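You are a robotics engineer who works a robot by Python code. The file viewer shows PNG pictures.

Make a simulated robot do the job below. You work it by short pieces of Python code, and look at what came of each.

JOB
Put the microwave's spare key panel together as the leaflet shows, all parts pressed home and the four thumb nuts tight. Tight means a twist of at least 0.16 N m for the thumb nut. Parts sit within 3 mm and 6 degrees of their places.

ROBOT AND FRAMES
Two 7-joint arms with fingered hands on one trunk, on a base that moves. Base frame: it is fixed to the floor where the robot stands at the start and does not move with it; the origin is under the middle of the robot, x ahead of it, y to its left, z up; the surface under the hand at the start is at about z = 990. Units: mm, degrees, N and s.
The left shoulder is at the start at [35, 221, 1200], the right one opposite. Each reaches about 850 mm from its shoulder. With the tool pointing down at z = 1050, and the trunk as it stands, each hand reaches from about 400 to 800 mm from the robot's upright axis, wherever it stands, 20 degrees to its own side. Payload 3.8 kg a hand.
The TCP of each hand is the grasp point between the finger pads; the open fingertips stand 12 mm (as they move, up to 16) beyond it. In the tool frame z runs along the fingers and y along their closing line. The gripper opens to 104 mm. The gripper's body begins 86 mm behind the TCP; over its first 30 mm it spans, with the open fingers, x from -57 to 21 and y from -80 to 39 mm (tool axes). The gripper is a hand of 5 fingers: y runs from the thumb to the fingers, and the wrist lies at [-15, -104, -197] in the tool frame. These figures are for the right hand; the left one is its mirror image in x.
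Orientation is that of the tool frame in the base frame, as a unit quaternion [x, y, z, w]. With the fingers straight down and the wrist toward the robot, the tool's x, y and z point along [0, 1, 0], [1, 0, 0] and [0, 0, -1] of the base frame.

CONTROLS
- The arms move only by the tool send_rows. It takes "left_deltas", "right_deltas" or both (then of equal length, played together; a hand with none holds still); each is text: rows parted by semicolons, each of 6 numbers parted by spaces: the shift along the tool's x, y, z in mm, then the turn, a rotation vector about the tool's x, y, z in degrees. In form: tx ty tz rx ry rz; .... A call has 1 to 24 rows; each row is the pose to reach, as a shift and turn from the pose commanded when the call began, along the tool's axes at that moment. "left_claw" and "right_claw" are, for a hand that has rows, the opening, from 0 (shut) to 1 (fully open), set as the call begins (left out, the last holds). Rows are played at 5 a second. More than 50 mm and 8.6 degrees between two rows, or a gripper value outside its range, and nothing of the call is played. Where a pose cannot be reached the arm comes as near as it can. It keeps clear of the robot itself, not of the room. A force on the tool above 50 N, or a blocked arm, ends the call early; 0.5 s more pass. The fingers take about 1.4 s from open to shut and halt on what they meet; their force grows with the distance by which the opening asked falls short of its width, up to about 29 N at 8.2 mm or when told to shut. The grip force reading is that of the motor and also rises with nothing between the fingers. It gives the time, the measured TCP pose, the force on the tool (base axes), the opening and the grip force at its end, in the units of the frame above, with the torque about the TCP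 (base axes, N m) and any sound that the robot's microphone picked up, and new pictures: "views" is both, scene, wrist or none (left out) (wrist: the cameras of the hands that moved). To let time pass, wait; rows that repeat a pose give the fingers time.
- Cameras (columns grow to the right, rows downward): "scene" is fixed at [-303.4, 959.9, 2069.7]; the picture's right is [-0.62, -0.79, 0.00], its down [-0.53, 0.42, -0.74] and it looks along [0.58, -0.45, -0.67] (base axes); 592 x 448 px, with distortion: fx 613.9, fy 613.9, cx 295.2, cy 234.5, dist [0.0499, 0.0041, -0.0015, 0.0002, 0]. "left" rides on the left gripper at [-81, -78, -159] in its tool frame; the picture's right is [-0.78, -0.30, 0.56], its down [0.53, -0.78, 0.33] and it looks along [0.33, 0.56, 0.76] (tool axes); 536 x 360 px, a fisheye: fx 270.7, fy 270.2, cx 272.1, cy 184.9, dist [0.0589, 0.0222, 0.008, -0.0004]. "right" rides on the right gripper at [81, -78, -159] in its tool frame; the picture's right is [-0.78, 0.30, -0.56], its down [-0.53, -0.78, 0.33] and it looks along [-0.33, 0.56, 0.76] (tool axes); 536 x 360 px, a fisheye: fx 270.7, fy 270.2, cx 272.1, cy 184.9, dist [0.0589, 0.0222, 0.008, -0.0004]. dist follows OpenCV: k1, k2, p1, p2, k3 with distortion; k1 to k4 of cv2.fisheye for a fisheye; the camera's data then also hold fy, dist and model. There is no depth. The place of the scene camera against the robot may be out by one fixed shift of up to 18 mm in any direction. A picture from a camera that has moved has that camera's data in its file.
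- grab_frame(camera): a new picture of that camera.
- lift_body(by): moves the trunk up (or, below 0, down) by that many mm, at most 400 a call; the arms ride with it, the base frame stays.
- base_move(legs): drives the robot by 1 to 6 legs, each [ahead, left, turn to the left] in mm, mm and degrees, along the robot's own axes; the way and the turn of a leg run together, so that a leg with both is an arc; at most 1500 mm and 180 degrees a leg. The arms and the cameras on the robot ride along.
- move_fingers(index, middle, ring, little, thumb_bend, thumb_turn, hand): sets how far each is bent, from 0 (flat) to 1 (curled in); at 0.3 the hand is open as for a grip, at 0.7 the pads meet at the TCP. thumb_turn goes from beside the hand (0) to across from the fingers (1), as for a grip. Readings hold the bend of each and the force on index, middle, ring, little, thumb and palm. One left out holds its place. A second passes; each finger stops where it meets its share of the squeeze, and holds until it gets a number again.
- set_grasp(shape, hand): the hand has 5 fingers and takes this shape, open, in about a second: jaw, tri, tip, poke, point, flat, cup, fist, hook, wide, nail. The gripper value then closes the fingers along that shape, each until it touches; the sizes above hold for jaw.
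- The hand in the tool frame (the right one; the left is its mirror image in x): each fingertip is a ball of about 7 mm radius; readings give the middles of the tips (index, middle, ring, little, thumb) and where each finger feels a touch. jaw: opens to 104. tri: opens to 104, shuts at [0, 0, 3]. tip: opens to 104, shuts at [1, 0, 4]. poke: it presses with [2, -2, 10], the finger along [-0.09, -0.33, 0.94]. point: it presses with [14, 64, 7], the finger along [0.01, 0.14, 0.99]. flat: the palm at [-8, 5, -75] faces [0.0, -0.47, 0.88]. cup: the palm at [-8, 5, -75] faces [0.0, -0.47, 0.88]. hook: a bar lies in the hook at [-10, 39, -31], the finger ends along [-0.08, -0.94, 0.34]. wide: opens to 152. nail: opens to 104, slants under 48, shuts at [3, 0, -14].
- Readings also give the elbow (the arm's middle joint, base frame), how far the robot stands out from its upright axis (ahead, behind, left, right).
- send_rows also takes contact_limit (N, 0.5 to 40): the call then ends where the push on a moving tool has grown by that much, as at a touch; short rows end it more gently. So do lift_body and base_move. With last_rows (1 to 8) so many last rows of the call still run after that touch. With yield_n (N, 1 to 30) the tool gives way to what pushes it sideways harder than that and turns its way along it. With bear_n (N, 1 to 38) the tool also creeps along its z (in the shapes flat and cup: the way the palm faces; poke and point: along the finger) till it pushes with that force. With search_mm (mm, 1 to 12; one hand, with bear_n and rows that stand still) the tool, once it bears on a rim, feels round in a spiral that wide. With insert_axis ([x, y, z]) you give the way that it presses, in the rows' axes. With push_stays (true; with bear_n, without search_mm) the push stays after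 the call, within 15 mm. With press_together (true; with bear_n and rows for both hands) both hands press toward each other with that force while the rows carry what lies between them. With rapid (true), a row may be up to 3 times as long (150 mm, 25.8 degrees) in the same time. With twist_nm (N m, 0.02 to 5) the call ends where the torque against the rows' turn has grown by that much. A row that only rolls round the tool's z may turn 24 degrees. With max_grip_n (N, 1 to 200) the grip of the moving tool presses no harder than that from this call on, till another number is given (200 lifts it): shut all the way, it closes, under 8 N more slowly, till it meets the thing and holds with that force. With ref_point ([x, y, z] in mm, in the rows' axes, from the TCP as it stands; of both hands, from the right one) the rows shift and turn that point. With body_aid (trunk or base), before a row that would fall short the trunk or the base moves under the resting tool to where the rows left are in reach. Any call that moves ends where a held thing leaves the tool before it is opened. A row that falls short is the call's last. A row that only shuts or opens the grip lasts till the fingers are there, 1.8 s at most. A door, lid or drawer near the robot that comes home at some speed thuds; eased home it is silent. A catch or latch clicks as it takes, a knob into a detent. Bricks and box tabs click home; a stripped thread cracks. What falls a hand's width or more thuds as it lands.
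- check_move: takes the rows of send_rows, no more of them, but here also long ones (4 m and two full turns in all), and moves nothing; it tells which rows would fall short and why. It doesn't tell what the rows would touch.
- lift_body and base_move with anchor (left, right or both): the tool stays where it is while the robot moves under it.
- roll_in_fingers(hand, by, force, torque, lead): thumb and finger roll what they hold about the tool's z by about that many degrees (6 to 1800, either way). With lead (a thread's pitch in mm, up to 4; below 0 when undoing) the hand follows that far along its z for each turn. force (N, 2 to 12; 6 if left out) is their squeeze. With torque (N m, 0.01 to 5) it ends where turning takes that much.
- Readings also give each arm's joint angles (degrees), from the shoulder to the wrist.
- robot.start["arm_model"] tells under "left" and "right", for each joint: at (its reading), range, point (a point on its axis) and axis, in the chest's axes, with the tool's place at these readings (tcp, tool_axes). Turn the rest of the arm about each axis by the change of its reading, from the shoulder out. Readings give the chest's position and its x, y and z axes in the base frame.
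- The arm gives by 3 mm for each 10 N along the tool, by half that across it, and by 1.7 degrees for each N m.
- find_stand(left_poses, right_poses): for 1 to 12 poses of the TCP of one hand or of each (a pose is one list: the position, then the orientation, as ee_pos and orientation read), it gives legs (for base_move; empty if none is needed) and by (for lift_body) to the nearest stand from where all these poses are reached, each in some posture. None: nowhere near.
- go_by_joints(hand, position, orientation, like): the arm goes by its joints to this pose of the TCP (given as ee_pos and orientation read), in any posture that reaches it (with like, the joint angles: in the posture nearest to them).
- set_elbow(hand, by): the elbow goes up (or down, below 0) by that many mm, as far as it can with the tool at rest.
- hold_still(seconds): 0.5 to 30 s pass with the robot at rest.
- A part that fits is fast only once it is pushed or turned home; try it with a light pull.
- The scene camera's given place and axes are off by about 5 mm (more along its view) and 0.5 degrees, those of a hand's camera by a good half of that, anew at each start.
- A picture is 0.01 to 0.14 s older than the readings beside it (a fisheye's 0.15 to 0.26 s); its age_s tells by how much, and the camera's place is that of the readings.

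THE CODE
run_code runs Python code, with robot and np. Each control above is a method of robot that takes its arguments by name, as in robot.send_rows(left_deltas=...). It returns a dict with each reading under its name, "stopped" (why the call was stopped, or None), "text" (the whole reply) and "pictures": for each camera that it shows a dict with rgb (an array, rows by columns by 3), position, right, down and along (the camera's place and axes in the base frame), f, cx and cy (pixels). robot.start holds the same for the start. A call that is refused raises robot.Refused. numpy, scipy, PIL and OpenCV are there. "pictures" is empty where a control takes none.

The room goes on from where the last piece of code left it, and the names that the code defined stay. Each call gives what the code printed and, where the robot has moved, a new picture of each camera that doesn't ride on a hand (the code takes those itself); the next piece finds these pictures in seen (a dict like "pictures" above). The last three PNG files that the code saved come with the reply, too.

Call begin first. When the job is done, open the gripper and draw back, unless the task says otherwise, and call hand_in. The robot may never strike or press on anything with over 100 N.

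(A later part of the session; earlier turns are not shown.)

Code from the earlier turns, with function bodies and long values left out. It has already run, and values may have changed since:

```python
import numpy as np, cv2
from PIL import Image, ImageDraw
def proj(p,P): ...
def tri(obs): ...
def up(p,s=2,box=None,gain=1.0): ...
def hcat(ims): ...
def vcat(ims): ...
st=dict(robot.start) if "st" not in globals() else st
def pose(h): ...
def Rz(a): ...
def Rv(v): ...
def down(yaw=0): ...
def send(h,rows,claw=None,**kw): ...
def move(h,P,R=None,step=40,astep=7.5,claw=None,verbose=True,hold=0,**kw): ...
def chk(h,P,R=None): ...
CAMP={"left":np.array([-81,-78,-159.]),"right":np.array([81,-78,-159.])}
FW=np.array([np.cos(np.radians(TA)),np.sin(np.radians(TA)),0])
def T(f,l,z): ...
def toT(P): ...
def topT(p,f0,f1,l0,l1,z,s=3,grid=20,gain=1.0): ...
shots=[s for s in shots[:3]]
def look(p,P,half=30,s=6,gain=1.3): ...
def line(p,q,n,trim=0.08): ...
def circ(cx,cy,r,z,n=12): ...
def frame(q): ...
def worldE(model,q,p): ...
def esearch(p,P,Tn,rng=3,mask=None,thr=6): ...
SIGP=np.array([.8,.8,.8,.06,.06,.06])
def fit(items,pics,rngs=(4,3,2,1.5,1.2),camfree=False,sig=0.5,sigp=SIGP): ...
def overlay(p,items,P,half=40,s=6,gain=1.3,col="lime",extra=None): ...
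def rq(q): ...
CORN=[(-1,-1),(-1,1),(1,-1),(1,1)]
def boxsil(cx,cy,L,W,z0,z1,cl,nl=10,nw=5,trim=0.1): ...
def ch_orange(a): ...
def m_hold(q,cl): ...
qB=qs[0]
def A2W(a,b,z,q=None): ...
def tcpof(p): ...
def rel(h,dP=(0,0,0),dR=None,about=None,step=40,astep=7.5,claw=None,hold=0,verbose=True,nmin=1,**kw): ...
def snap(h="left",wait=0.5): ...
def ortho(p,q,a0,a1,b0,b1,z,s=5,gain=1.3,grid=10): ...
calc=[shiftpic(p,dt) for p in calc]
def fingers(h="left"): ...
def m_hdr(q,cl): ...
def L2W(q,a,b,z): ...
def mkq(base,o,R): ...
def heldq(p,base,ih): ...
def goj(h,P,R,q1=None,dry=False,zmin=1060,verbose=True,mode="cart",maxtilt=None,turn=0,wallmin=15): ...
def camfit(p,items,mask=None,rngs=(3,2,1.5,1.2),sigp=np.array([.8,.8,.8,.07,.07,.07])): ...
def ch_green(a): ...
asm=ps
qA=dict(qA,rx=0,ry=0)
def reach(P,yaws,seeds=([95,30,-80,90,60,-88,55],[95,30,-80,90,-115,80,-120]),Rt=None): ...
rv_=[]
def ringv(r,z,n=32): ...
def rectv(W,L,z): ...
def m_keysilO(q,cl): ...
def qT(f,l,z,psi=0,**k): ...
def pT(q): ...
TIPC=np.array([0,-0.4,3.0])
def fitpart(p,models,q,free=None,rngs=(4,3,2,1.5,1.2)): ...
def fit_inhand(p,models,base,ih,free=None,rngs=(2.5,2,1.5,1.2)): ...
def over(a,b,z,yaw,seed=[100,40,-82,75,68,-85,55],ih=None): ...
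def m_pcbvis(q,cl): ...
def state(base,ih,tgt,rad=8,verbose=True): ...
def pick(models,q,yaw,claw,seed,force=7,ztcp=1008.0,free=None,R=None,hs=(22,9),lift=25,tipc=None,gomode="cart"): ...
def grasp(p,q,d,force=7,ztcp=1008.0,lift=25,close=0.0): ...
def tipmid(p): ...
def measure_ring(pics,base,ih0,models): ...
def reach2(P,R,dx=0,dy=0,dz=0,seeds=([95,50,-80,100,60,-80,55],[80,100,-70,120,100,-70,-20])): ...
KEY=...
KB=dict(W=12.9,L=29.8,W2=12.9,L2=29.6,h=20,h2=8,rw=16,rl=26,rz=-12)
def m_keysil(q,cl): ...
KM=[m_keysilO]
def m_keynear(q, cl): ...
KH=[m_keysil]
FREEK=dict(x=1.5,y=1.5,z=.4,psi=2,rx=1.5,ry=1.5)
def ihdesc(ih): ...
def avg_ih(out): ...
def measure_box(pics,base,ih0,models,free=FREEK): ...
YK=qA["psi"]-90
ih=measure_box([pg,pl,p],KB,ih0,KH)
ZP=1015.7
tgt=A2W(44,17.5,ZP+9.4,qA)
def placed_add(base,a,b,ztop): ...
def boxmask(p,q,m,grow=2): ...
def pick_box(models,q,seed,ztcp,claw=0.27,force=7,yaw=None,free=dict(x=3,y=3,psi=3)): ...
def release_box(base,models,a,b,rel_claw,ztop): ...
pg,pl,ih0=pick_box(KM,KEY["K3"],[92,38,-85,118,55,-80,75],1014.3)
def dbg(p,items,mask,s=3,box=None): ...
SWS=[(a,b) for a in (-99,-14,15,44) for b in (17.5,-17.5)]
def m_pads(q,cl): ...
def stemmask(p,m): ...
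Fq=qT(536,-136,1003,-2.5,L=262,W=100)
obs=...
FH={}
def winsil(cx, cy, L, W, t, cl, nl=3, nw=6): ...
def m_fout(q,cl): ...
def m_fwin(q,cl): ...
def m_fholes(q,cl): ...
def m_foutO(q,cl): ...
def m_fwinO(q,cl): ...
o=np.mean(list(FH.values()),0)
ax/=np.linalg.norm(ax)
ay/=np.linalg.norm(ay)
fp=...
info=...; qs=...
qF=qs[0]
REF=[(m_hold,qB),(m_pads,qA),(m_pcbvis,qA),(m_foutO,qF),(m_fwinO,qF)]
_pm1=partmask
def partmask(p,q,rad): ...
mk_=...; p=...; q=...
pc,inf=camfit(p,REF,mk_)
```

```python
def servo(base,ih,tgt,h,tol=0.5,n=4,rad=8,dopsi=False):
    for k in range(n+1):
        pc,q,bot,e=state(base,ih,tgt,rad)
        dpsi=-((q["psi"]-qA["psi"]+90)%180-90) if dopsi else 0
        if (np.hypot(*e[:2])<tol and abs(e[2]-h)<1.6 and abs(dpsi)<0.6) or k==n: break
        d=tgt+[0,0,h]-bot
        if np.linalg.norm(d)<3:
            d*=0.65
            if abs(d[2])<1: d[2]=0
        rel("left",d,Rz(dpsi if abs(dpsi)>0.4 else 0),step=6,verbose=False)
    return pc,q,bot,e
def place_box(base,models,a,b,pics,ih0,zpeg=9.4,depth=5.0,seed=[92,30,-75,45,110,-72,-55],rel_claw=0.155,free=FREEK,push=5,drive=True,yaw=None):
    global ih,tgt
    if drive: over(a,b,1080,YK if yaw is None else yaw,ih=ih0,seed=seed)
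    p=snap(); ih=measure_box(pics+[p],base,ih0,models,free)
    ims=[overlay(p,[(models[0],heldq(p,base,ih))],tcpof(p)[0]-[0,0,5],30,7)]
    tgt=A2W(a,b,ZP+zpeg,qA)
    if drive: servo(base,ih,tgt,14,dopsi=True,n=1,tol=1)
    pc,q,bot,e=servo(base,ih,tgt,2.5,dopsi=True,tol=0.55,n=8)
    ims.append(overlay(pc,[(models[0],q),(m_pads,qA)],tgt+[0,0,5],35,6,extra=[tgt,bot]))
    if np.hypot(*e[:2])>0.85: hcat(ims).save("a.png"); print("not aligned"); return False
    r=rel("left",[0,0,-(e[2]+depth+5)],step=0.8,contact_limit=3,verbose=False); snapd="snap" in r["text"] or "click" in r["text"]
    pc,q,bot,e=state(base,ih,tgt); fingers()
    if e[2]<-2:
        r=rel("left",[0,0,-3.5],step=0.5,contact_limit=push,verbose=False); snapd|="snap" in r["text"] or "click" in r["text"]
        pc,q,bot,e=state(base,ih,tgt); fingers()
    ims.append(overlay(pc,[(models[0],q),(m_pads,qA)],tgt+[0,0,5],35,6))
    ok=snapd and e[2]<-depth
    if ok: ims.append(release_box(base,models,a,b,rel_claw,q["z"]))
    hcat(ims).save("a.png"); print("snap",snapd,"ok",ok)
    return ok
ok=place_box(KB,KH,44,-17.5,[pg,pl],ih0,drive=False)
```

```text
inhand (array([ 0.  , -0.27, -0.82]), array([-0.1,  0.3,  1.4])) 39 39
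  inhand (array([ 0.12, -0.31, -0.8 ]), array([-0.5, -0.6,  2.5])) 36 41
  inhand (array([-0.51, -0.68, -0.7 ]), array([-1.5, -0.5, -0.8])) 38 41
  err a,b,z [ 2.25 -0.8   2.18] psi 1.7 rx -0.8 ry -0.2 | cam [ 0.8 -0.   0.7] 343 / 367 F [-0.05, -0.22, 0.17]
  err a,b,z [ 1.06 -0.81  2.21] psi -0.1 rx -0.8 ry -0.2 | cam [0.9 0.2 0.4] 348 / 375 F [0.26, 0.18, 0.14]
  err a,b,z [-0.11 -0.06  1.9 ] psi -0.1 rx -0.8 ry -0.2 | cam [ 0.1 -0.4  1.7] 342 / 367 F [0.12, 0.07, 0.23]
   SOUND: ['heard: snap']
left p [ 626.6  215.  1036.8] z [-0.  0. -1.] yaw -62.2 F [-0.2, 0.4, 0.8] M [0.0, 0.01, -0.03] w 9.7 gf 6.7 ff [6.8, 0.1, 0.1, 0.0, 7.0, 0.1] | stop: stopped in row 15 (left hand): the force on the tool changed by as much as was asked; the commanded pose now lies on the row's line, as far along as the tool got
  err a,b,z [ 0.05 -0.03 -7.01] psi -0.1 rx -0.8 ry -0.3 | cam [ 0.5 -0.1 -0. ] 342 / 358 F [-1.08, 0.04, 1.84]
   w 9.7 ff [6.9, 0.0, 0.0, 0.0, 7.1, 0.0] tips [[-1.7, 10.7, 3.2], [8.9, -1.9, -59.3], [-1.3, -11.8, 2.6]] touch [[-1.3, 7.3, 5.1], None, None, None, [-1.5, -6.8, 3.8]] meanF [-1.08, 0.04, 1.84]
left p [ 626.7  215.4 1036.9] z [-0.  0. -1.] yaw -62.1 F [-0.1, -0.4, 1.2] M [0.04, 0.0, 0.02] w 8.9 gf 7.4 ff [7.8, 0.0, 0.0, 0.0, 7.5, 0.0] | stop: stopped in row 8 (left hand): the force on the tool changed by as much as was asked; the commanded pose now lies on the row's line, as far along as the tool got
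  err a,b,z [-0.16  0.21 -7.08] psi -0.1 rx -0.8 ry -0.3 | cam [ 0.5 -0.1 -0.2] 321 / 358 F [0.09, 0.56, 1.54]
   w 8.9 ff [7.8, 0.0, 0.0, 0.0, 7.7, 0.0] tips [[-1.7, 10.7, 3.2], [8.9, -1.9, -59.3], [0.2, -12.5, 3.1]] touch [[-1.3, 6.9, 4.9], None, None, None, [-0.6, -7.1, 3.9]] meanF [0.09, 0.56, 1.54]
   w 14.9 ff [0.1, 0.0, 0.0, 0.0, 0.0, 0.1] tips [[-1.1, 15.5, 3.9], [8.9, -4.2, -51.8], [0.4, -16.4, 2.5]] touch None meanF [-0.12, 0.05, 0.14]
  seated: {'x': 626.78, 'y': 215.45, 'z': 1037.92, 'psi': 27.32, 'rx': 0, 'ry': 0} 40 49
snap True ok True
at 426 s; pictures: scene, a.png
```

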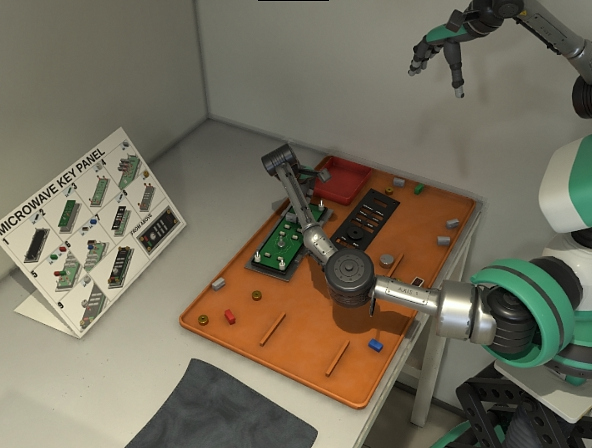

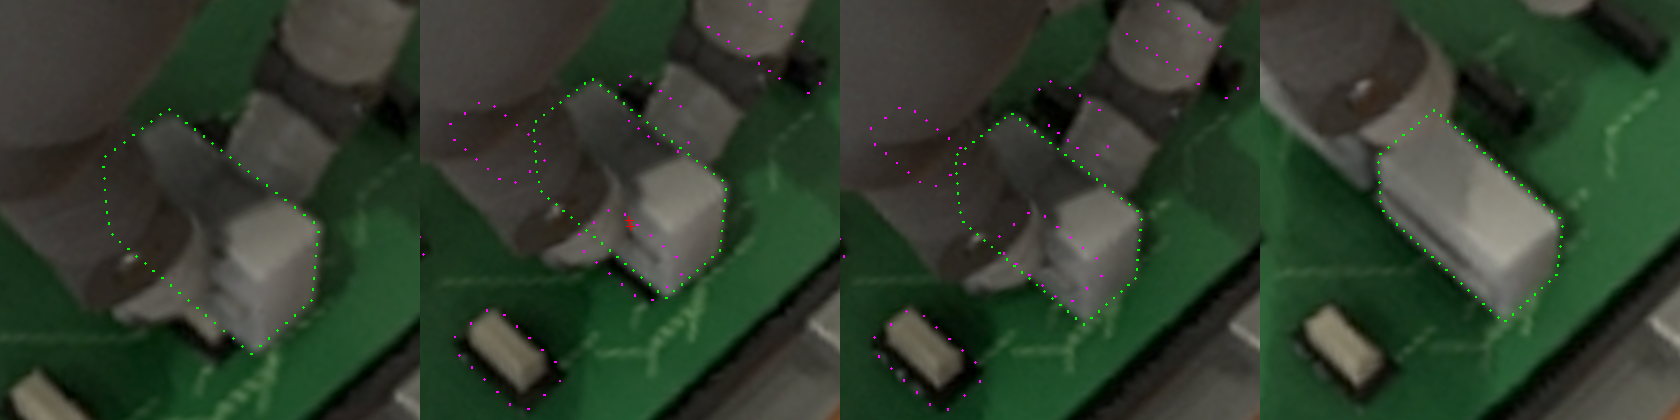

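```python
pg,pl,ih0=pick_box(KM,KEY["K4"],[87,38,-80,130,62,-74,50],1014.5)
ok=place_box(KB,KH,15,17.5,[pg,pl],ih0,rel_claw=0.14)
```

```text
goj q1 [ 91.  36. -76. 128.  67. -78.  51.] margin 16 n 2 wall/elbow/lowest [ 139.   90. 1057.] tilt 3 jump 52
left p [ 368.9  -28.3 1068.2] z [-0.  0. -1.] yaw -41.3 F [0.1, 0.4, 0.4] M [0.01, 0.02, -0.04] w 25.5 gf 0.0 ff [0.0, 0.0, 0.0, 0.0, 0.1, 0.1] | stop: None
   q [92.0, 35.9, -76.2, 128.0, 67.5, -77.3, 50.9]
  part f 329.0 l -170.1 z 1015.0 psi(T) 25.7 rx 0.0 ry 0.0 inl 43 / 46 pinch off [-0.8  0.2 28.8]
  part f 326.8 l -170.6 z 1015.0 psi(T) 25.8 rx 0.0 ry 0.0 inl 26 / 27 pinch off [ 0.9  0.4 13. ]
   w 6.4 ff [6.6, 0.1, 0.1, 0.0, 6.9, 0.0] tips [[-1.1, 10.8, 4.3], [7.6, -3.4, -57.0], [0.0, -11.5, 3.5]] touch [[-0.8, 7.6, 6.4], None, None, None, [-0.8, -6.3, 5.6]] meanF [0.3, 0.51, 1.79]
  grasp z 1014.8 ih0 (array([-1.93, -1.11, -0.25]), array([  0.18,   0.16, -90.05])) w 8.0 [6.7, 0.0, 0.0, 0.0, 6.8, 0.0]
goj q1 [ 96.  34. -75.  42. 110. -80. -56.] margin 35 n 3 wall/elbow/lowest [ 139.   97. 1069.] tilt 3 jump 53
left p [ 646.6  258.2 1080.1] z [-0. -0. -1.] yaw -62.2 F [-0.1, 0.6, 0.2] M [-0.02, 0.03, -0.03] w 9.3 gf 7.0 ff [7.3, 0.1, 0.1, 0.1, 6.9, 0.0] | stop: None
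   q [92.9, 32.9, -66.9, 41.3, 102.7, -82.1, -55.2]
  inhand (array([-3.77, -0.53, -0.12]), array([-0. , -0.2,  0.2])) 27 30
  inhand (array([ 0.55, -0.48, -0.22]), array([-0.8,  0.4, -0.3])) 37 40
  inhand (array([ 0.59, -0.14, -0.28]), array([-0.8, -0.1,  0.7])) 38 41
  err a,b,z [ 1.45  3.32 35.52] psi 0.0 rx -0.6 ry -0.6 | cam [ 0.3 -0.9  0.1] 358 / 424 F [0.0, -0.01, -0.11]
  err a,b,z [ 0.26 -0.17 13.53] psi 0.1 rx -0.6 ry -0.6 | cam [ 0.6 -0.1  0.6] 343 / 392 F [-0.16, 0.12, 0.1]
  err a,b,z [ 0.31 -0.2  13.65] psi 0.1 rx -0.6 ry -0.6 | cam [ 0.6 -0.2  0.7] 345 / 395 F [0.08, 0.03, -0.06]
  err a,b,z [ 0.63 -0.15  3.37] psi 0.1 rx -0.6 ry -0.5 | cam [ 1.1 -0.2  0.2] 316 / 370 F [0.25, -0.04, -0.17]
  err a,b,z [-0.43 -0.03  2.79] psi 0.1 rx -0.6 ry -0.5 | cam [ 1.1 -0.1  0. ] 326 / 372 F [0.0, -0.28, 0.15]
   SOUND: ['heard: snap']
left p [ 641.7  257.5 1037.6] z [ 0.  0. -1.] yaw -62.2 F [-0.1, 0.5, 1.9] M [0.02, -0.02, 0.02] w 8.7 gf 6.4 ff [8.1, 0.0, 0.0, 0.1, 7.5, 0.1] | stop: stopped in row 16 (left hand): the force on the tool changed by as much as was asked; the commanded pose now lies on the row's line, as far along as the tool got
  err a,b,z [-0.73 -0.22 -7.3 ] psi 0.0 rx -0.5 ry -0.6 | cam [ 1.2 -0.7  0.2] 289 / 351 F [0.08, 0.1, 1.06]
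   w 8.7 ff [8.2, 0.0, 0.0, 0.0, 7.6, 0.1] tips [[-0.8, 10.4, 4.1], [8.2, -1.9, -58.2], [-1.6, -11.7, 2.7]] touch [[-1.4, 6.9, 4.9], None, None, None, [-0.8, -7.3, 4.7]] meanF [0.08, 0.1, 1.06]
left p [ 641.5  257.4 1037.4] z [ 0.  0. -1.] yaw -62.2 F [-0.1, -0.6, 2.0] M [-0.03, -0.04, 0.03] w 9.8 gf 6.4 ff [8.5, 0.0, 0.1, 0.0, 7.3, 0.0] | stop: stopped in row 8 (left hand): the force on the tool changed by as much as was asked; the commanded pose now lies on the row's line, as far along as the tool got
  err a,b,z [-0.59 -0.51 -7.61] psi 0.1 rx -0.6 ry -0.7 | cam [ 1.1 -0.8  0.1] 293 / 352 F [0.0, 0.46, 2.25]
   w 9.8 ff [8.6, 0.1, 0.0, 0.0, 7.5, 0.0] tips [[-0.8, 10.4, 4.1], [8.2, -1.9, -58.2], [0.5, -12.1, 3.5]] touch [[-1.2, 6.6, 5.1], None, None, None, [0.2, -7.2, 2.7]] meanF [0.0, 0.46, 2.25]
   w 15.3 ff [0.8, 0.0, 0.0, 0.0, 0.1, 0.0] tips [[-0.7, 13.3, 3.1], [8.2, -1.9, -58.2], [0.1, -15.4, 2.7]] touch [[-1.2, 16.8, 2.1], None, None, None, None] meanF [0.09, -0.31, 0.24]
  seated: {'x': 644.43, 'y': 257.53, 'z': 1037.11, 'psi': 27.47, 'rx': 0, 'ry': 0} 42 51
snap True ok True
at 463 s; pictures: scene, a.png
```

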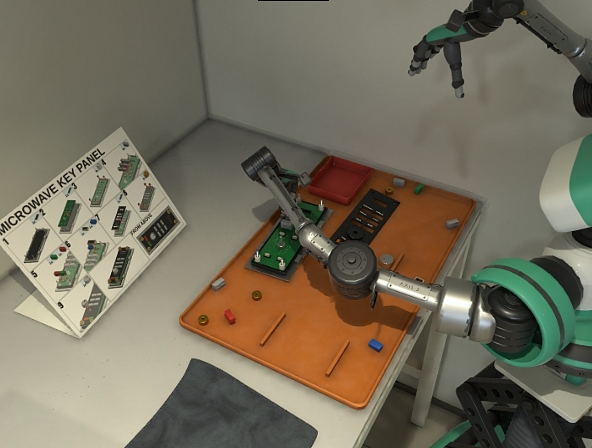

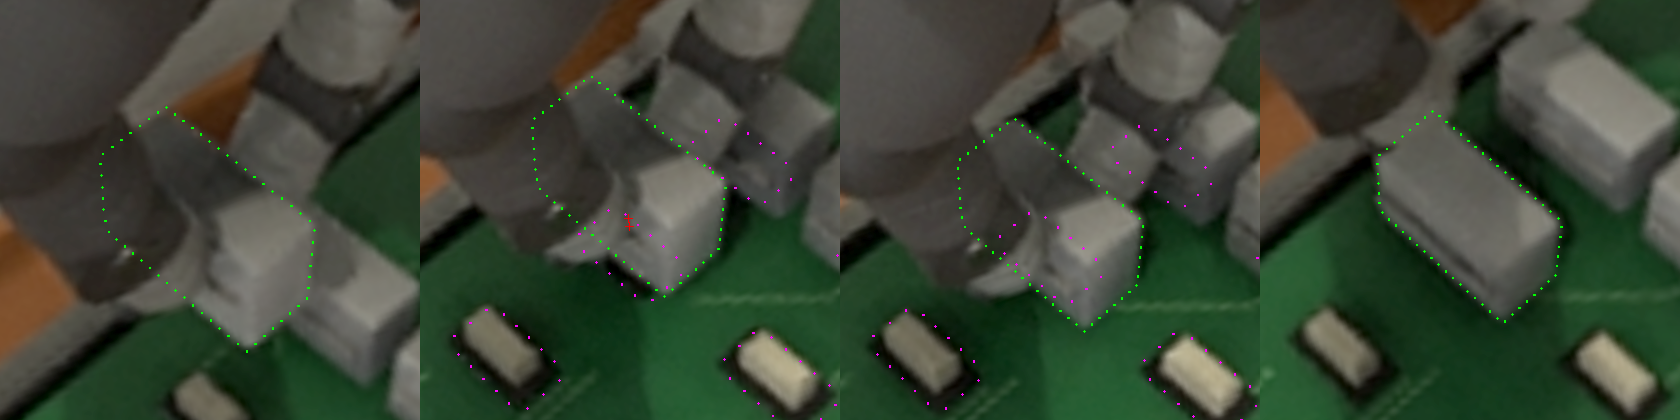

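```python
def measure_box(pics,base,ih0,models,free=FREEK):
    out=[]
    Rsq=np.array([[0,1,0],[1,0,0],[0,0,-1.]]); Rsq=Rsq if ih0[1][1,0]>0 else Rsq@Rz(180)
    for p in pics:
        best=None
        for x0 in (-2,0,2):
            ih=(np.array([0.5*ih0[0][0]+x0,tipmid(p)[1]+0.4,ih0[0][2]]),Rsq)
            q,ih1,info=fit_inhand(p,models,base,ih,dict(free,x=3,y=3),rngs=(2.5,2,1.5,1.2))
            sc=info["inl"]-10*(info["med"] or 1)
            if best is None or sc>best[0]: best=(sc,ih1,info)
        print("  inhand",ihdesc(best[1]),best[2]["inl"],best[2]["n"]); out.append(best[1])
    return avg_ih(out)
pg,pl,ih0=pick_box(KM,KEY["K6"],[100,20,-88,115,62,-85,75],1014.5,claw=0.24)
ok=place_box(KB,KH,15,-17.5,[pg,pl],ih0,rel_claw=0.14)
```

```text
goj q1 [101.  15. -86. 113.  62. -87.  81.] margin 28 n 3 wall/elbow/lowest [  76.   97. 1057.] tilt 3 jump 52
left p [ 399.7  -98.  1066.8] z [ 0.  0. -1.] yaw -16.0 F [-0.2, -0.5, -0.1] M [0.01, 0.02, -0.01] w 25.6 gf 0.0 ff [0.0, 0.0, 0.0, 0.0, 0.1, 0.1] | stop: None
   q [98.8, 15.1, -83.4, 112.9, 59.9, -89.7, 80.2]
  part f 330.6 l -244.2 z 1015.0 psi(T) 51.5 rx 0.0 ry 0.0 inl 32 / 36 pinch off [-0.4 -0.8 27.5]
  part f 331.7 l -242.9 z 1015.0 psi(T) 51.0 rx 0.0 ry 0.0 inl 19 / 22 pinch off [-1.4 -0.9 14.7]
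   w 12.2 ff [5.7, 0.0, 0.0, 0.0, 5.6, 0.0] tips [[-0.4, 13.7, 4.3], [7.3, -4.2, -57.2], [0.4, -11.0, 1.8]] touch [[-0.9, 7.6, 4.1], None, None, None, [-0.3, -5.1, 4.6]] meanF [-0.22, 0.24, 0.01]
  grasp z 1015.5 ih0 (array([-0.42, -0.42,  0.48]), array([  0.03,   0.01, -89.7 ])) w 11.4 [5.2, 0.0, 0.1, 0.0, 5.3, 0.0]
goj q1 [ 94.  43. -76.  60. 109. -76. -47.] margin 39 n 3 wall/elbow/lowest [  78.  109. 1068.] tilt 3 jump 51
left p [ 614.2  240.7 1080. ] z [-0.  0. -1.] yaw -62.1 F [-0.9, 0.8, -0.4] M [-0.01, -0.05, 0.03] w 12.7 gf 7.5 ff [5.9, 0.0, 0.0, 0.0, 5.9, 0.0] | stop: None
   q [91.5, 42.1, -70.3, 60.1, 105.5, -78.1, -45.9]
  inhand (array([-0.41,  1.92,  0.45]), array([ 0.4,  0.2, -0.2])) 38 41
  inhand (array([-0.13,  1.54,  0.49]), array([-0. , -0.5,  1.9])) 39 40
  inhand (array([-0.61,  1.45,  0.57]), array([-0.5, -1.4, -1.6])) 39 40
  err a,b,z [ 2.48 -0.22 35.45] psi 0.2 rx -0.1 ry 0.7 | cam [0.7 0.1 0.6] 318 / 375 F [-0.15, -0.21, 0.16]
  err a,b,z [-0.41  0.5  14.69] psi 0.2 rx -0.1 ry 0.8 | cam [ 0.6 -0.6  0.3] 314 / 358 F [-0.12, 0.1, -0.58]
  err a,b,z [-0.23  0.42 14.71] psi 0.2 rx -0.1 ry 0.7 | cam [ 0.6 -0.6  0.2] 311 / 365 F [-0.38, -0.14, -0.28]
  err a,b,z [ 0.49 -0.47  1.59] psi 0.2 rx -0.1 ry 0.7 | cam [ 1.1 -0.1  0.7] 300 / 346 F [0.34, -0.22, -0.24]
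  err a,b,z [-0.15  0.84  1.27] psi 0.2 rx -0.1 ry 0.7 | cam [ 1.4 -0.4  0.4] 301 / 340 F [-0.13, 0.02, 0.05]
  err a,b,z [0.28 0.6  2.07] psi 0.2 rx -0.1 ry 0.7 | cam [ 1.2 -0.   0.2] 290 / 347 F [0.01, -0.01, -0.02]
  err a,b,z [0.39 0.48 2.24] psi 0.2 rx -0.1 ry 0.7 | cam [ 1.1 -0.3  0.4] 300 / 351 F [-0.35, -0.08, -0.23]
  err a,b,z [-0.96 -1.    2.44] psi 0.2 rx -0.1 ry 0.7 | cam [1.3 0.2 0.6] 298 / 346 F [0.11, 0.22, 0.51]
  err a,b,z [-0.02 -0.09  1.83] psi 0.2 rx -0.1 ry 0.7 | cam [ 0.5 -0.9  0.1] 306 / 352 F [-0.27, -0.13, 0.35]
   SOUND: ['heard: snap']
  err a,b,z [ 0.16 -0.22 -8.44] psi 0.2 rx -0.1 ry 0.7 | cam [ 1.2 -0.   0.6] 310 / 332 F [0.04, 1.16, 2.82]
   w 12.0 ff [5.9, 0.0, 0.0, 0.1, 6.5, 0.0] tips [[-0.4, 13.4, 2.6], [7.6, -1.5, -58.9], [0.3, -11.1, 2.9]] touch [[-0.8, 8.0, 4.1], None, None, None, [0.0, -4.8, 3.2]] meanF [0.04, 1.16, 2.82]
left p [ 611.9  242.  1036.4] z [ 0.  0. -1.] yaw -62.2 F [0.0, 0.5, 1.2] M [-0.03, -0.01, 0.01] w 12.3 gf 7.2 ff [6.3, 0.0, 0.1, 0.0, 6.1, 0.0] | stop: stopped in row 8 (left hand): the force on the tool changed by as much as was asked; the commanded pose now lies on the row's line, as far along as the tool got
  err a,b,z [ 0.09 -0.22 -8.5 ] psi 0.3 rx -0.2 ry 0.5 | cam [1.5 0.3 0.8] 317 / 339 F [0.59, 0.56, 2.68]
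   w 12.1 ff [6.3, 0.0, 0.0, 0.1, 6.2, 0.1] tips [[-0.4, 13.4, 2.6], [7.6, -1.5, -58.9], [0.3, -11.1, 2.9]] touch [[-1.0, 8.1, 4.4], None, None, None, [-0.3, -4.8, 2.8]] meanF [0.59, 0.56, 2.68]
   w 14.0 ff [1.0, 0.0, 0.0, 0.0, 0.7, 0.0] tips [[-1.4, 14.3, 3.5], [7.6, -1.5, -58.9], [-0.1, -12.1, 3.2]] touch [[-0.7, 15.1, 3.1], None, None, None, [0.1, -6.6, 3.8]] meanF [-0.68, 0.27, -0.1]
  seated: {'x': 613.3, 'y': 240.97, 'z': 1037.77, 'psi': 27.06, 'rx': 0, 'ry': 0} 51 53
snap True ok True
at 504 s; pictures: scene, a.png
```

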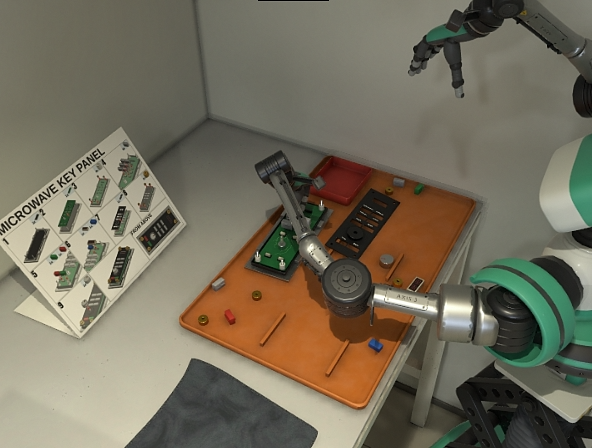

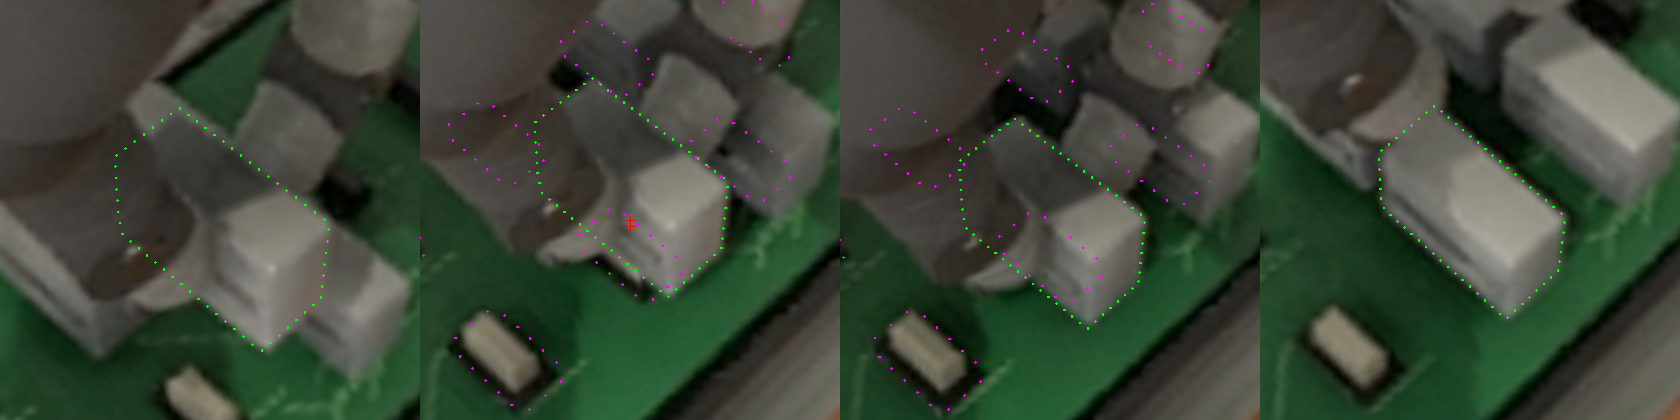

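```python
print(reach(T(742,233,1014),(20,25)),reach(T(742,233,1014),(-65,)))
goj("left",T(730,270,1090),down(22),q1=[95,60,-82,60,70,-75,35])
lf=[snap()]
goj("left",T(690,330,1090),down(-30),q1=[90,65,-75,60,90,-70,-15])
lf.append(snap())
hcat([topT(p,620,790,180,380,1005,s=4) for p in (calc[4],lf[0])]).save("a.png")
KEY["K1"]=qT(745,233,1015,90,**KB); KEY["red"]=qT(662,302,1015,-15,**KB)
lp=lf+[calc[4],calc[5]]
qs,lp,info=fit([(m_keysilO,KEY["K1"],dict(x=3,y=3,psi=15))],lp,camfree=False,rngs=(6,5,4,3,2,1.5,1.2)); KEY["K1"]=qs[0]; print(pT(qs[0]),info["inl"],info["n"])
hcat([overlay(p,[(m_keysil,qs[0])],frame(qs[0])[0],35,5.5) for p in lp]).save("b.png")
```

```text
[(20, 50, [73, 67, -59, 75, 63, -65, 28]), (25, 48, [74, 66, -60, 76, 59, -67, 34])] [(-65, None)]
goj q1 [ 97.  72. -79.  76.  72. -69.  26.] margin 46 n 2 wall/elbow/lowest [ 297.  108. 1074.] tilt 3 jump 52
left p [ 568.9  532.4 1089.4] z [-0. -0. -1.] yaw 22.3 F [-0.4, -0.3, -0.6] M [-0.02, 0.01, -0.04] w 12.5 gf 0.0 ff [0.0, 0.0, 0.0, 0.0, 0.0, 0.1] | stop: None
   q [92.7, 71.7, -73.8, 75.3, 70.1, -70.2, 25.8]
goj q1 [ 91.  74. -68.  55. 107. -80. -50.] margin 35 n 2 wall/elbow/lowest [ 547.  115. 1073.] tilt 4 jump 54
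left p [ 507.8  571.4 1089.1] z [-0. -0. -1.] yaw -30.0 F [0.4, -0.3, -0.1] M [0.01, -0.02, 0.0] w 12.5 gf 0.1 ff [0.0, 0.0, 0.0, 0.1, 0.0, 0.0] | stop: None
   q [88.5, 72.9, -64.1, 54.3, 104.9, -81.1, -49.7]
f 742.2 l 231.2 z 1015.0 psi(T) 76.9 rx 0.0 ry 0.0 158 218
at 511 s; pictures: scene, a.png, b.png
```

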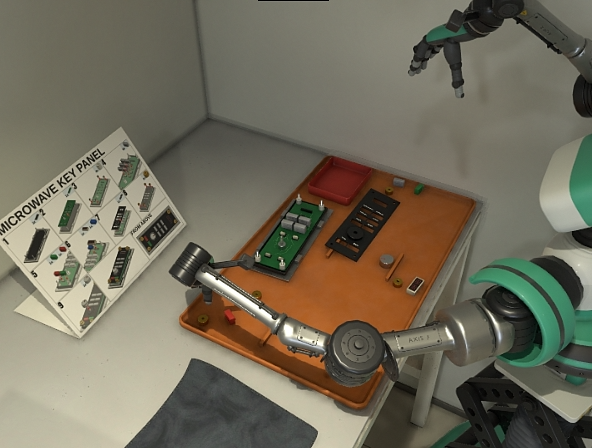

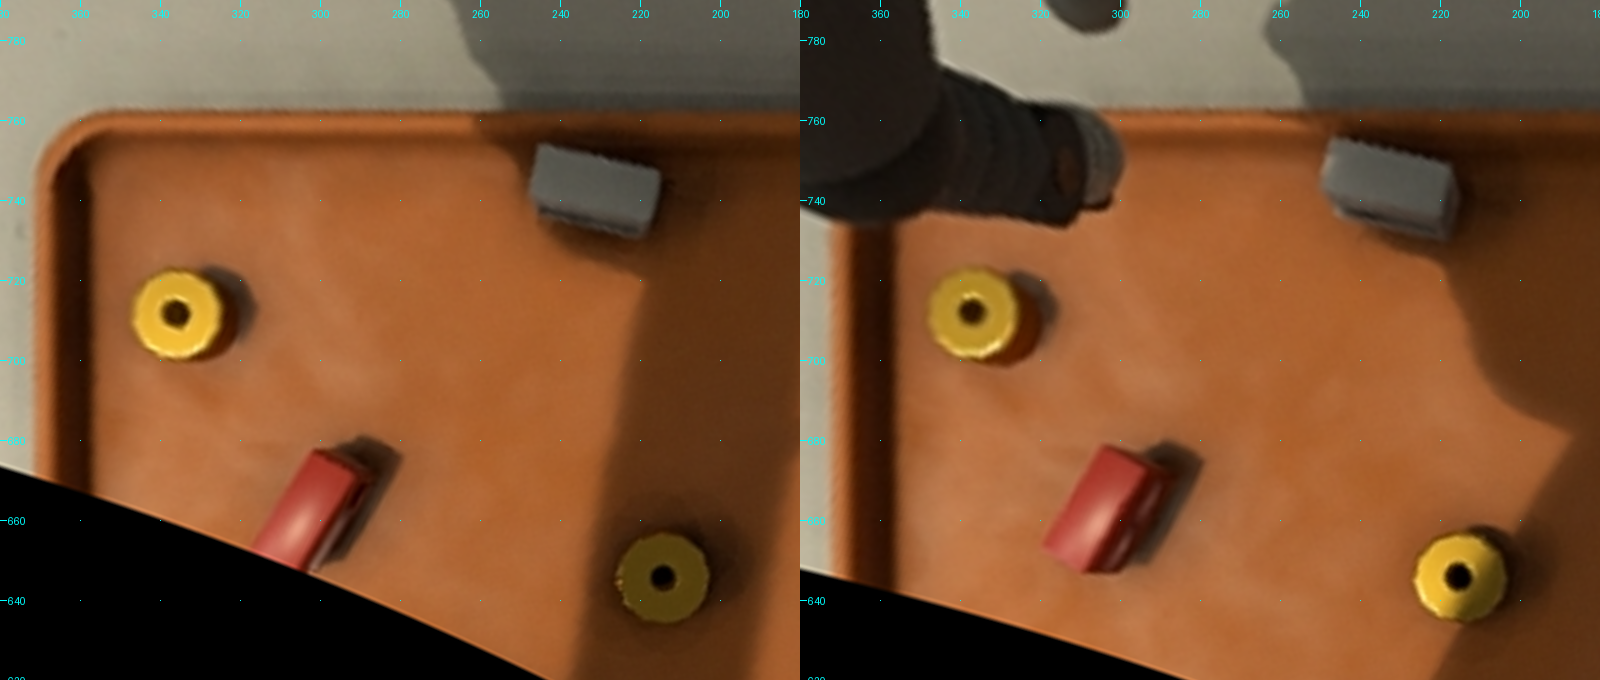

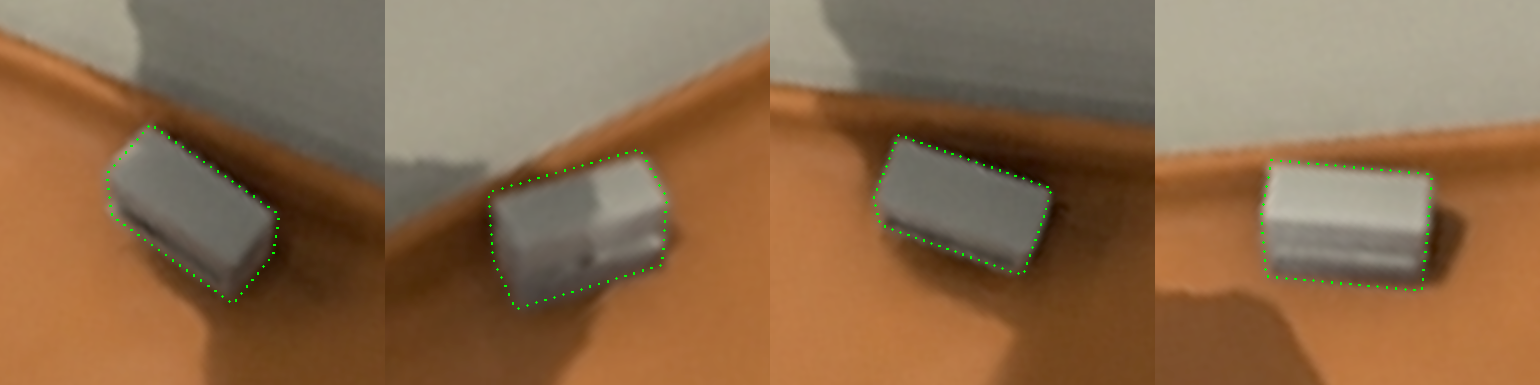

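```python
q=KEY["K1"]
p,q,d=pick(KM,q,q["psi"]-90,0.2,[95,60,-82,60,75,-70,15],free=dict(x=3,y=3,psi=3))
rel("left",d,step=6,verbose=False); p=snap(); Pc,Rc=tcpof(p)
r=rel("left",[0,0,1014.5-Pc[2]],step=1.2,contact_limit=1.8); fingers()
if r["stopped"]: rel("left",[0,0,0.6],verbose=False)
p=snap(); print(tcpof(p)[0]); im0=look(p,frame(q)[0],35,7)
hcat([im0]).save("a.png")
```

```text
goj q1 [ 94.  68. -79.  71.  78. -64.  14.] margin 51 n 2 wall/elbow/lowest [ 530.  114. 1057.] tilt 3 jump 52
left p [ 595.5  501.2 1069.1] z [ 0.  0. -1.] yaw 9.7 F [-0.8, 0.1, 0.7] M [-0.02, 0.01, -0.01] w 19.5 gf 0.1 ff [0.0, 0.0, 0.0, 0.0, 0.1, 0.0] | stop: None
   q [91.5, 67.5, -74.9, 71.1, 76.8, -64.7, 13.2]
  part f 742.0 l 231.5 z 1015.0 psi(T) 76.8 rx 0.0 ry 0.0 inl 40 / 45 pinch off [ 0.6 -0.1 29.3]
  part f 741.0 l 232.1 z 1015.0 psi(T) 76.3 rx 0.0 ry 0.0 inl 25 / 28 pinch off [ 0.2  0.7 11.4]
left p [ 595.4  501.  1020.4] z [ 0.  0. -1.] yaw 9.6 F [-0.2, 0.7, 0.8] M [0.01, -0.04, 0.01] w 20.6 gf 0.0 ff [0.9, 0.0, 0.0, 0.0, 0.0, 0.0] | stop: stopped in row 9 (left hand): the force on the tool changed by as much as was asked; the commanded pose now lies on the row's line, as far along as the tool got
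   w 20.6 ff [0.9, 0.0, 0.0, 0.0, 0.0, 0.0] tips [[-0.2, 16.8, 3.4], [9.1, -3.8, -46.8], [0.1, -18.3, 3.2]] touch [[-2.8, 19.5, 12.0], None, None, None, None] meanF None
[ 593.12  500.42 1021.27]
at 521 s; pictures: scene, a.png
```

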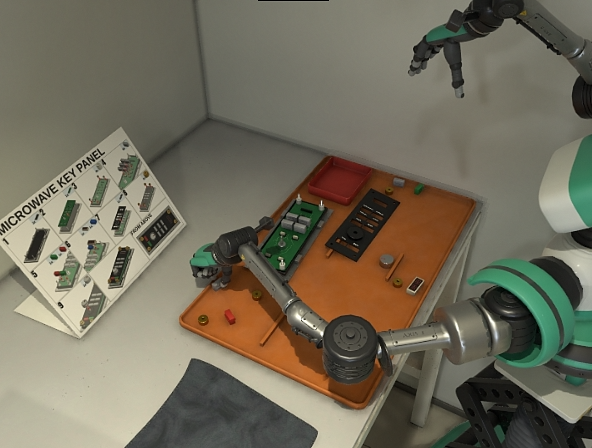

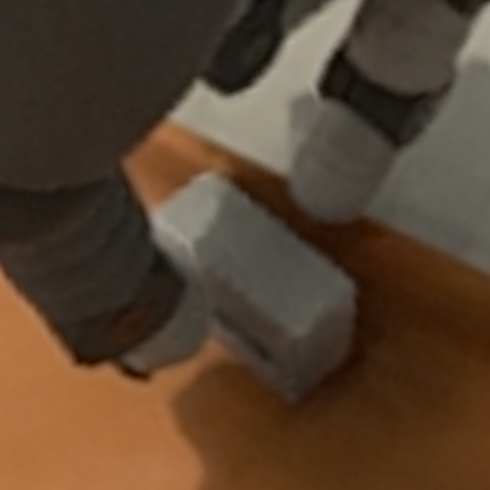

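```python
rel("left",[0,0,55],step=15,verbose=False)
def tilted(yaw,t):
    # turn about the closing line; t>0 lays the wrist over to the camera's side
    return down(yaw)@Rv([0,t,0])
R=tilted(-76,22); print(toT(R@np.array([15,-104,-197.])),toT(R@CAMP["left"]))
print(reach2(T(742,231,1012),R,seeds=([92,60,-70,50,120,-80,-80],)),reach2(T(742,231,1070),R,seeds=([92,60,-70,50,120,-80,-80],)),reach2(T(660,260,1012),R,seeds=([92,60,-70,50,120,-80,-80],)))
```

```text
[-43.27 111.94 188.27] [-121.41   97.71  118.75]
(31, [77, 54, -48, 38, 101, -84, -104]) (27, [86, 53, -53, 37, 102, -88, -101]) (41, [57, 78, -44, 73, 117, -74, -96])
at 523 s; pictures: scene
```

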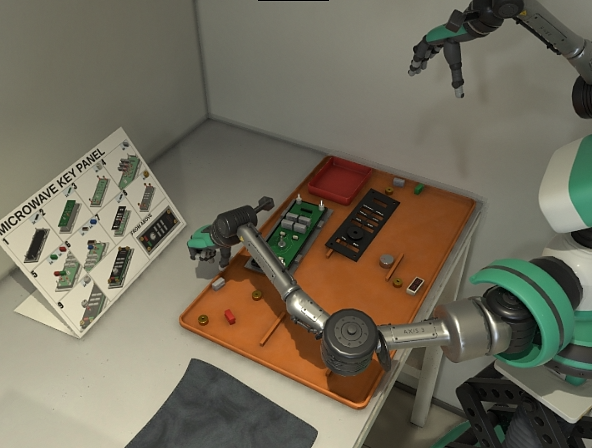

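```python
q=KEY["K1"]; R=tilted(-78,22)
p,q,d=pick(KM,q,None,0.41,[86,53,-53,37,102,-88,-101],free=dict(x=3,y=3,psi=3),R=R)
fingers(); overlay(p,[(m_keysil,q)],frame(q)[0],50,7).save("a.png")
```

```text
goj q1 [  87.   52.  -53.   34.  102.  -90. -104.] margin 25 n 3 wall/elbow/lowest [ 528.   95. 1058.] tilt 22 jump 55
left p [ 592.5  500.4 1066.7] z [ 0.36  0.08 -0.93] yaw -78.0 F [0.5, 0.2, -0.6] M [-0.02, 0.01, 0.01] w 41.9 gf 0.1 ff [0.0, 0.1, 0.0, 0.0, 0.1, 0.0] | stop: None
   q [86.6, 52.0, -52.0, 34.3, 100.9, -89.7, -103.9]
  part f 740.1 l 232.2 z 1015.0 psi(T) 77.6 rx 0.0 ry 0.0 inl 53 / 57 pinch off [ 1.8 -0.  27.2]
  part f 742.0 l 231.9 z 1015.0 psi(T) 77.7 rx 0.0 ry 0.0 inl 40 / 50 pinch off [-1.7 -1.1 15.2]
   w 41.9 ff [0.0, 0.0, 0.0, 0.1, 0.0, 0.0] tips [[-0.6, 27.8, 4.4], [9.1, -3.8, -46.8], [-0.2, -29.1, 3.7]] touch None meanF [0.15, -0.16, -0.21]
at 530 s; pictures: scene, a.png
```

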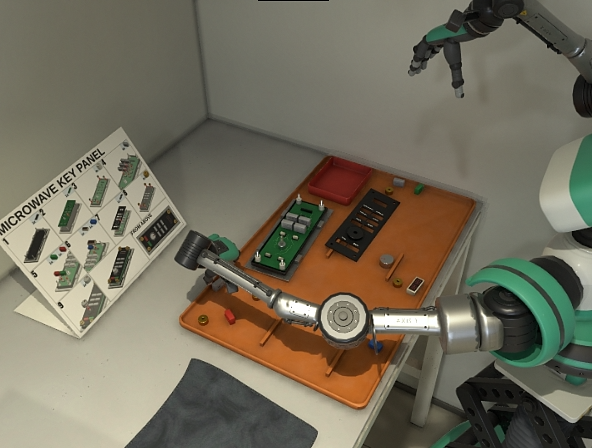

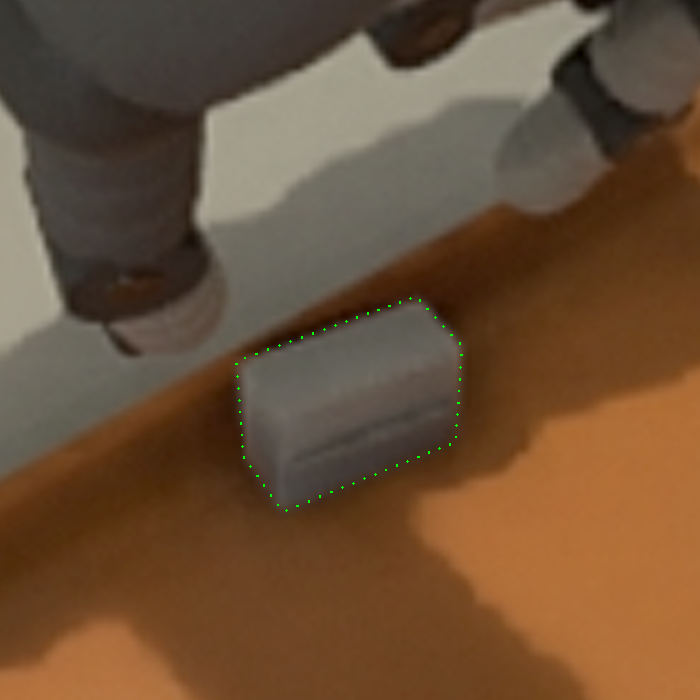

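```python
def setdown(Pxy,zrel,claw,dR=None,lift=30):
    """carry level to Pxy (TCP), lower by contact to about zrel (TCP height at the pick) and let go"""
    P,R=pose("left"); R2=R if dR is None else dR@R
    move("left",[Pxy[0],Pxy[1],P[2]],R2,step=20,verbose=False)
    p=snap(); Pc,_=tcpof(p)
    rel("left",[0,0,zrel+5-Pc[2]],step=6,verbose=False)
    r=rel("left",[0,0,-8],step=0.7,contact_limit=1.8,verbose=False); fingers()
    p=snap(); send("left",[[0]*6],claw=claw); fingers()
    rel("left",[0,0,lift],step=6,verbose=False)
    return p
pg,pl,ih0=grasp(p,q,d,ztcp=1012.5,force=6)
im0=look(pl,tcpof(pl)[0],35,7)
assert min(st["left_finger forces"][0],st["left_finger forces"][4])>1.5
rel("left",[0,0,10],verbose=False)
Pxy=T(600,270,0)
ps_=setdown(Pxy,1012.5,0.41)
q=heldq(ps_,KB,ih0); q.update(z=1015,rx=0,ry=0)
p=snap(); q,info=fitpart(p,KM,q,dict(x=3,y=3,psi=5)); print(pT(q),info["inl"],info["n"]); KEY["K1"]=q
hcat([im0,overlay(p,[(m_keysil,q)],frame(q)[0],35,7)]).save("a.png")
```

```text
left p [ 593.2  502.9 1016.3] z [ 0.36  0.08 -0.93] yaw -77.8 F [-0.3, -0.3, 0.4] M [0.0, 0.0, 0.02] w 42.4 gf 0.1 ff [0.0, 0.0, 0.0, 0.1, 0.8, 0.0] | stop: stopped in row 7 (left hand): the force on the tool changed by as much as was asked; the commanded pose now lies on the row's line, as far along as the tool got
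   w 42.4 ff [0.0, 0.0, 0.0, 0.1, 0.8, 0.0] tips [[-0.6, 27.8, 4.4], [9.1, -3.8, -46.8], [-0.2, -29.1, 3.7]] touch [None, None, None, None, [3.9, -31.9, 11.1]] meanF None
Traceback (most recent call last):
  File "code79", line 12, in <module>
    pg,pl,ih0=grasp(p,q,d,ztcp=1012.5,force=6)
              ~~~~~^^^^^^^^^^^^^^^^^^^^^^^^^^^
  File "code53", line 36, in grasp
    if pose("left")[0][2]>ztcp+3: raise RuntimeError("touched early")
                                  ^^^^^^^^^^^^^^^^^^^^^^^^^^^^^^^^^^^
RuntimeError: touched early
at 533 s; pictures: scene
```

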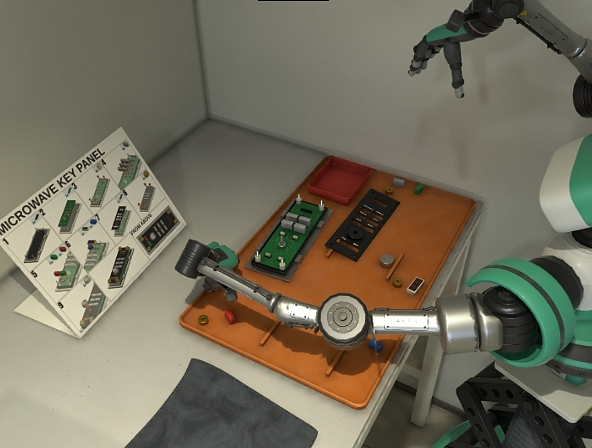

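```python
rel("left",[0,0,3],verbose=False)
rel("left",-2*FW,Rz(7),claw=0.37,verbose=False)
p=snap(); q2,info=fitpart(p,KM,q,dict(x=3,y=3,psi=3),rngs=(2.5,2,1.5,1.2)); Pc,Rc=tcpof(p); print(pT(q2),toT(Pc+Rc@TIPC))
pg,pl,ih0=grasp(p,q2,np.zeros(3),ztcp=1013,force=6)
im0=look(pl,tcpof(pl)[0],35,7); hcat([look(pg,tcpof(pg)[0],35,7),im0]).save("a.png")
```

```text
f 742.5 l 232.1 z 1015.0 psi(T) 76.9 rx 0.0 ry 0.0 [ 741.55  232.36 1018.02]
   w 26.6 ff [5.3, 0.0, 0.0, 0.1, 5.3, 0.1] tips [[0.1, 19.0, 4.0], [9.0, -3.1, -57.0], [0.0, -21.9, 2.8]] touch [[1.4, 15.8, 3.6], None, None, None, [-1.0, -15.0, 3.0]] meanF [-0.05, 0.32, -0.06]
  grasp z 1013.8 ih0 (array([ 1.43, -0.78, -0.74]), array([  32.58,   -2.28, -167.79])) w 26.6 [5.3, 0.0, 0.0, 0.1, 5.3, 0.0]
at 541 s; pictures: scene, a.png
```

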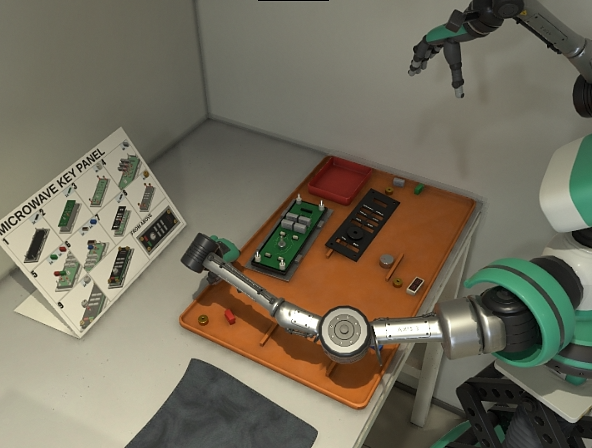

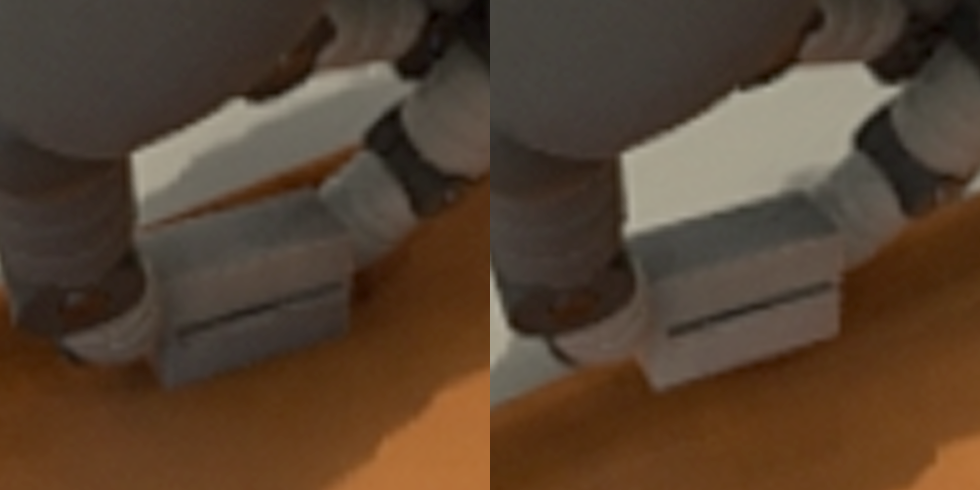

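```python
rel("left",[0,0,15],verbose=False)
P,R=pose("left"); Pxy=T(545,150,P[2]); print(chk("left",Pxy,R).split("\n")[0])
ps_=setdown(Pxy,1013.8,0.41)
q=heldq(ps_,KB,ih0); q.update(z=1015,rx=0,ry=0)
p=snap(); q,info=fitpart(p,KM,q,dict(x=3,y=3,psi=8)); print(pT(q),info["inl"],info["n"]); KEY["K1"]=q
overlay(p,[(m_keysil,q)],frame(q)[0],35,7).save("b.png")
print(st["left_joint angles"],reach(frame(q)[0],(q["psi"]-90,)))
```

```text
every row is in reach
   w 26.1 ff [5.8, 0.0, 0.0, 0.1, 5.9, 0.0] tips [[0.1, 19.2, 3.6], [9.0, -2.7, -59.2], [-0.3, -20.4, 2.6]] touch [[0.8, 14.7, 4.2], None, None, None, [0.3, -15.4, 3.0]] meanF None
   w 41.3 ff [0.0, 0.0, 0.1, 0.1, 0.0, 0.0] tips [[0.0, 27.9, 4.1], [9.1, -4.1, -48.1], [0.0, -29.3, 3.1]] touch None meanF [-0.16, 0.15, 0.33]
f 546.8 l 149.7 z 1015.0 psi(T) 79.7 rx 0.0 ry 0.0 59 60
[53.0, 95.5, -46.7, 114.8, 114.5, -52.3, -65.2] [(12.496681784571024, 18, [72, 89, -66, 126, 61, -68, 55])]
at 553 s; pictures: scene, b.png
```

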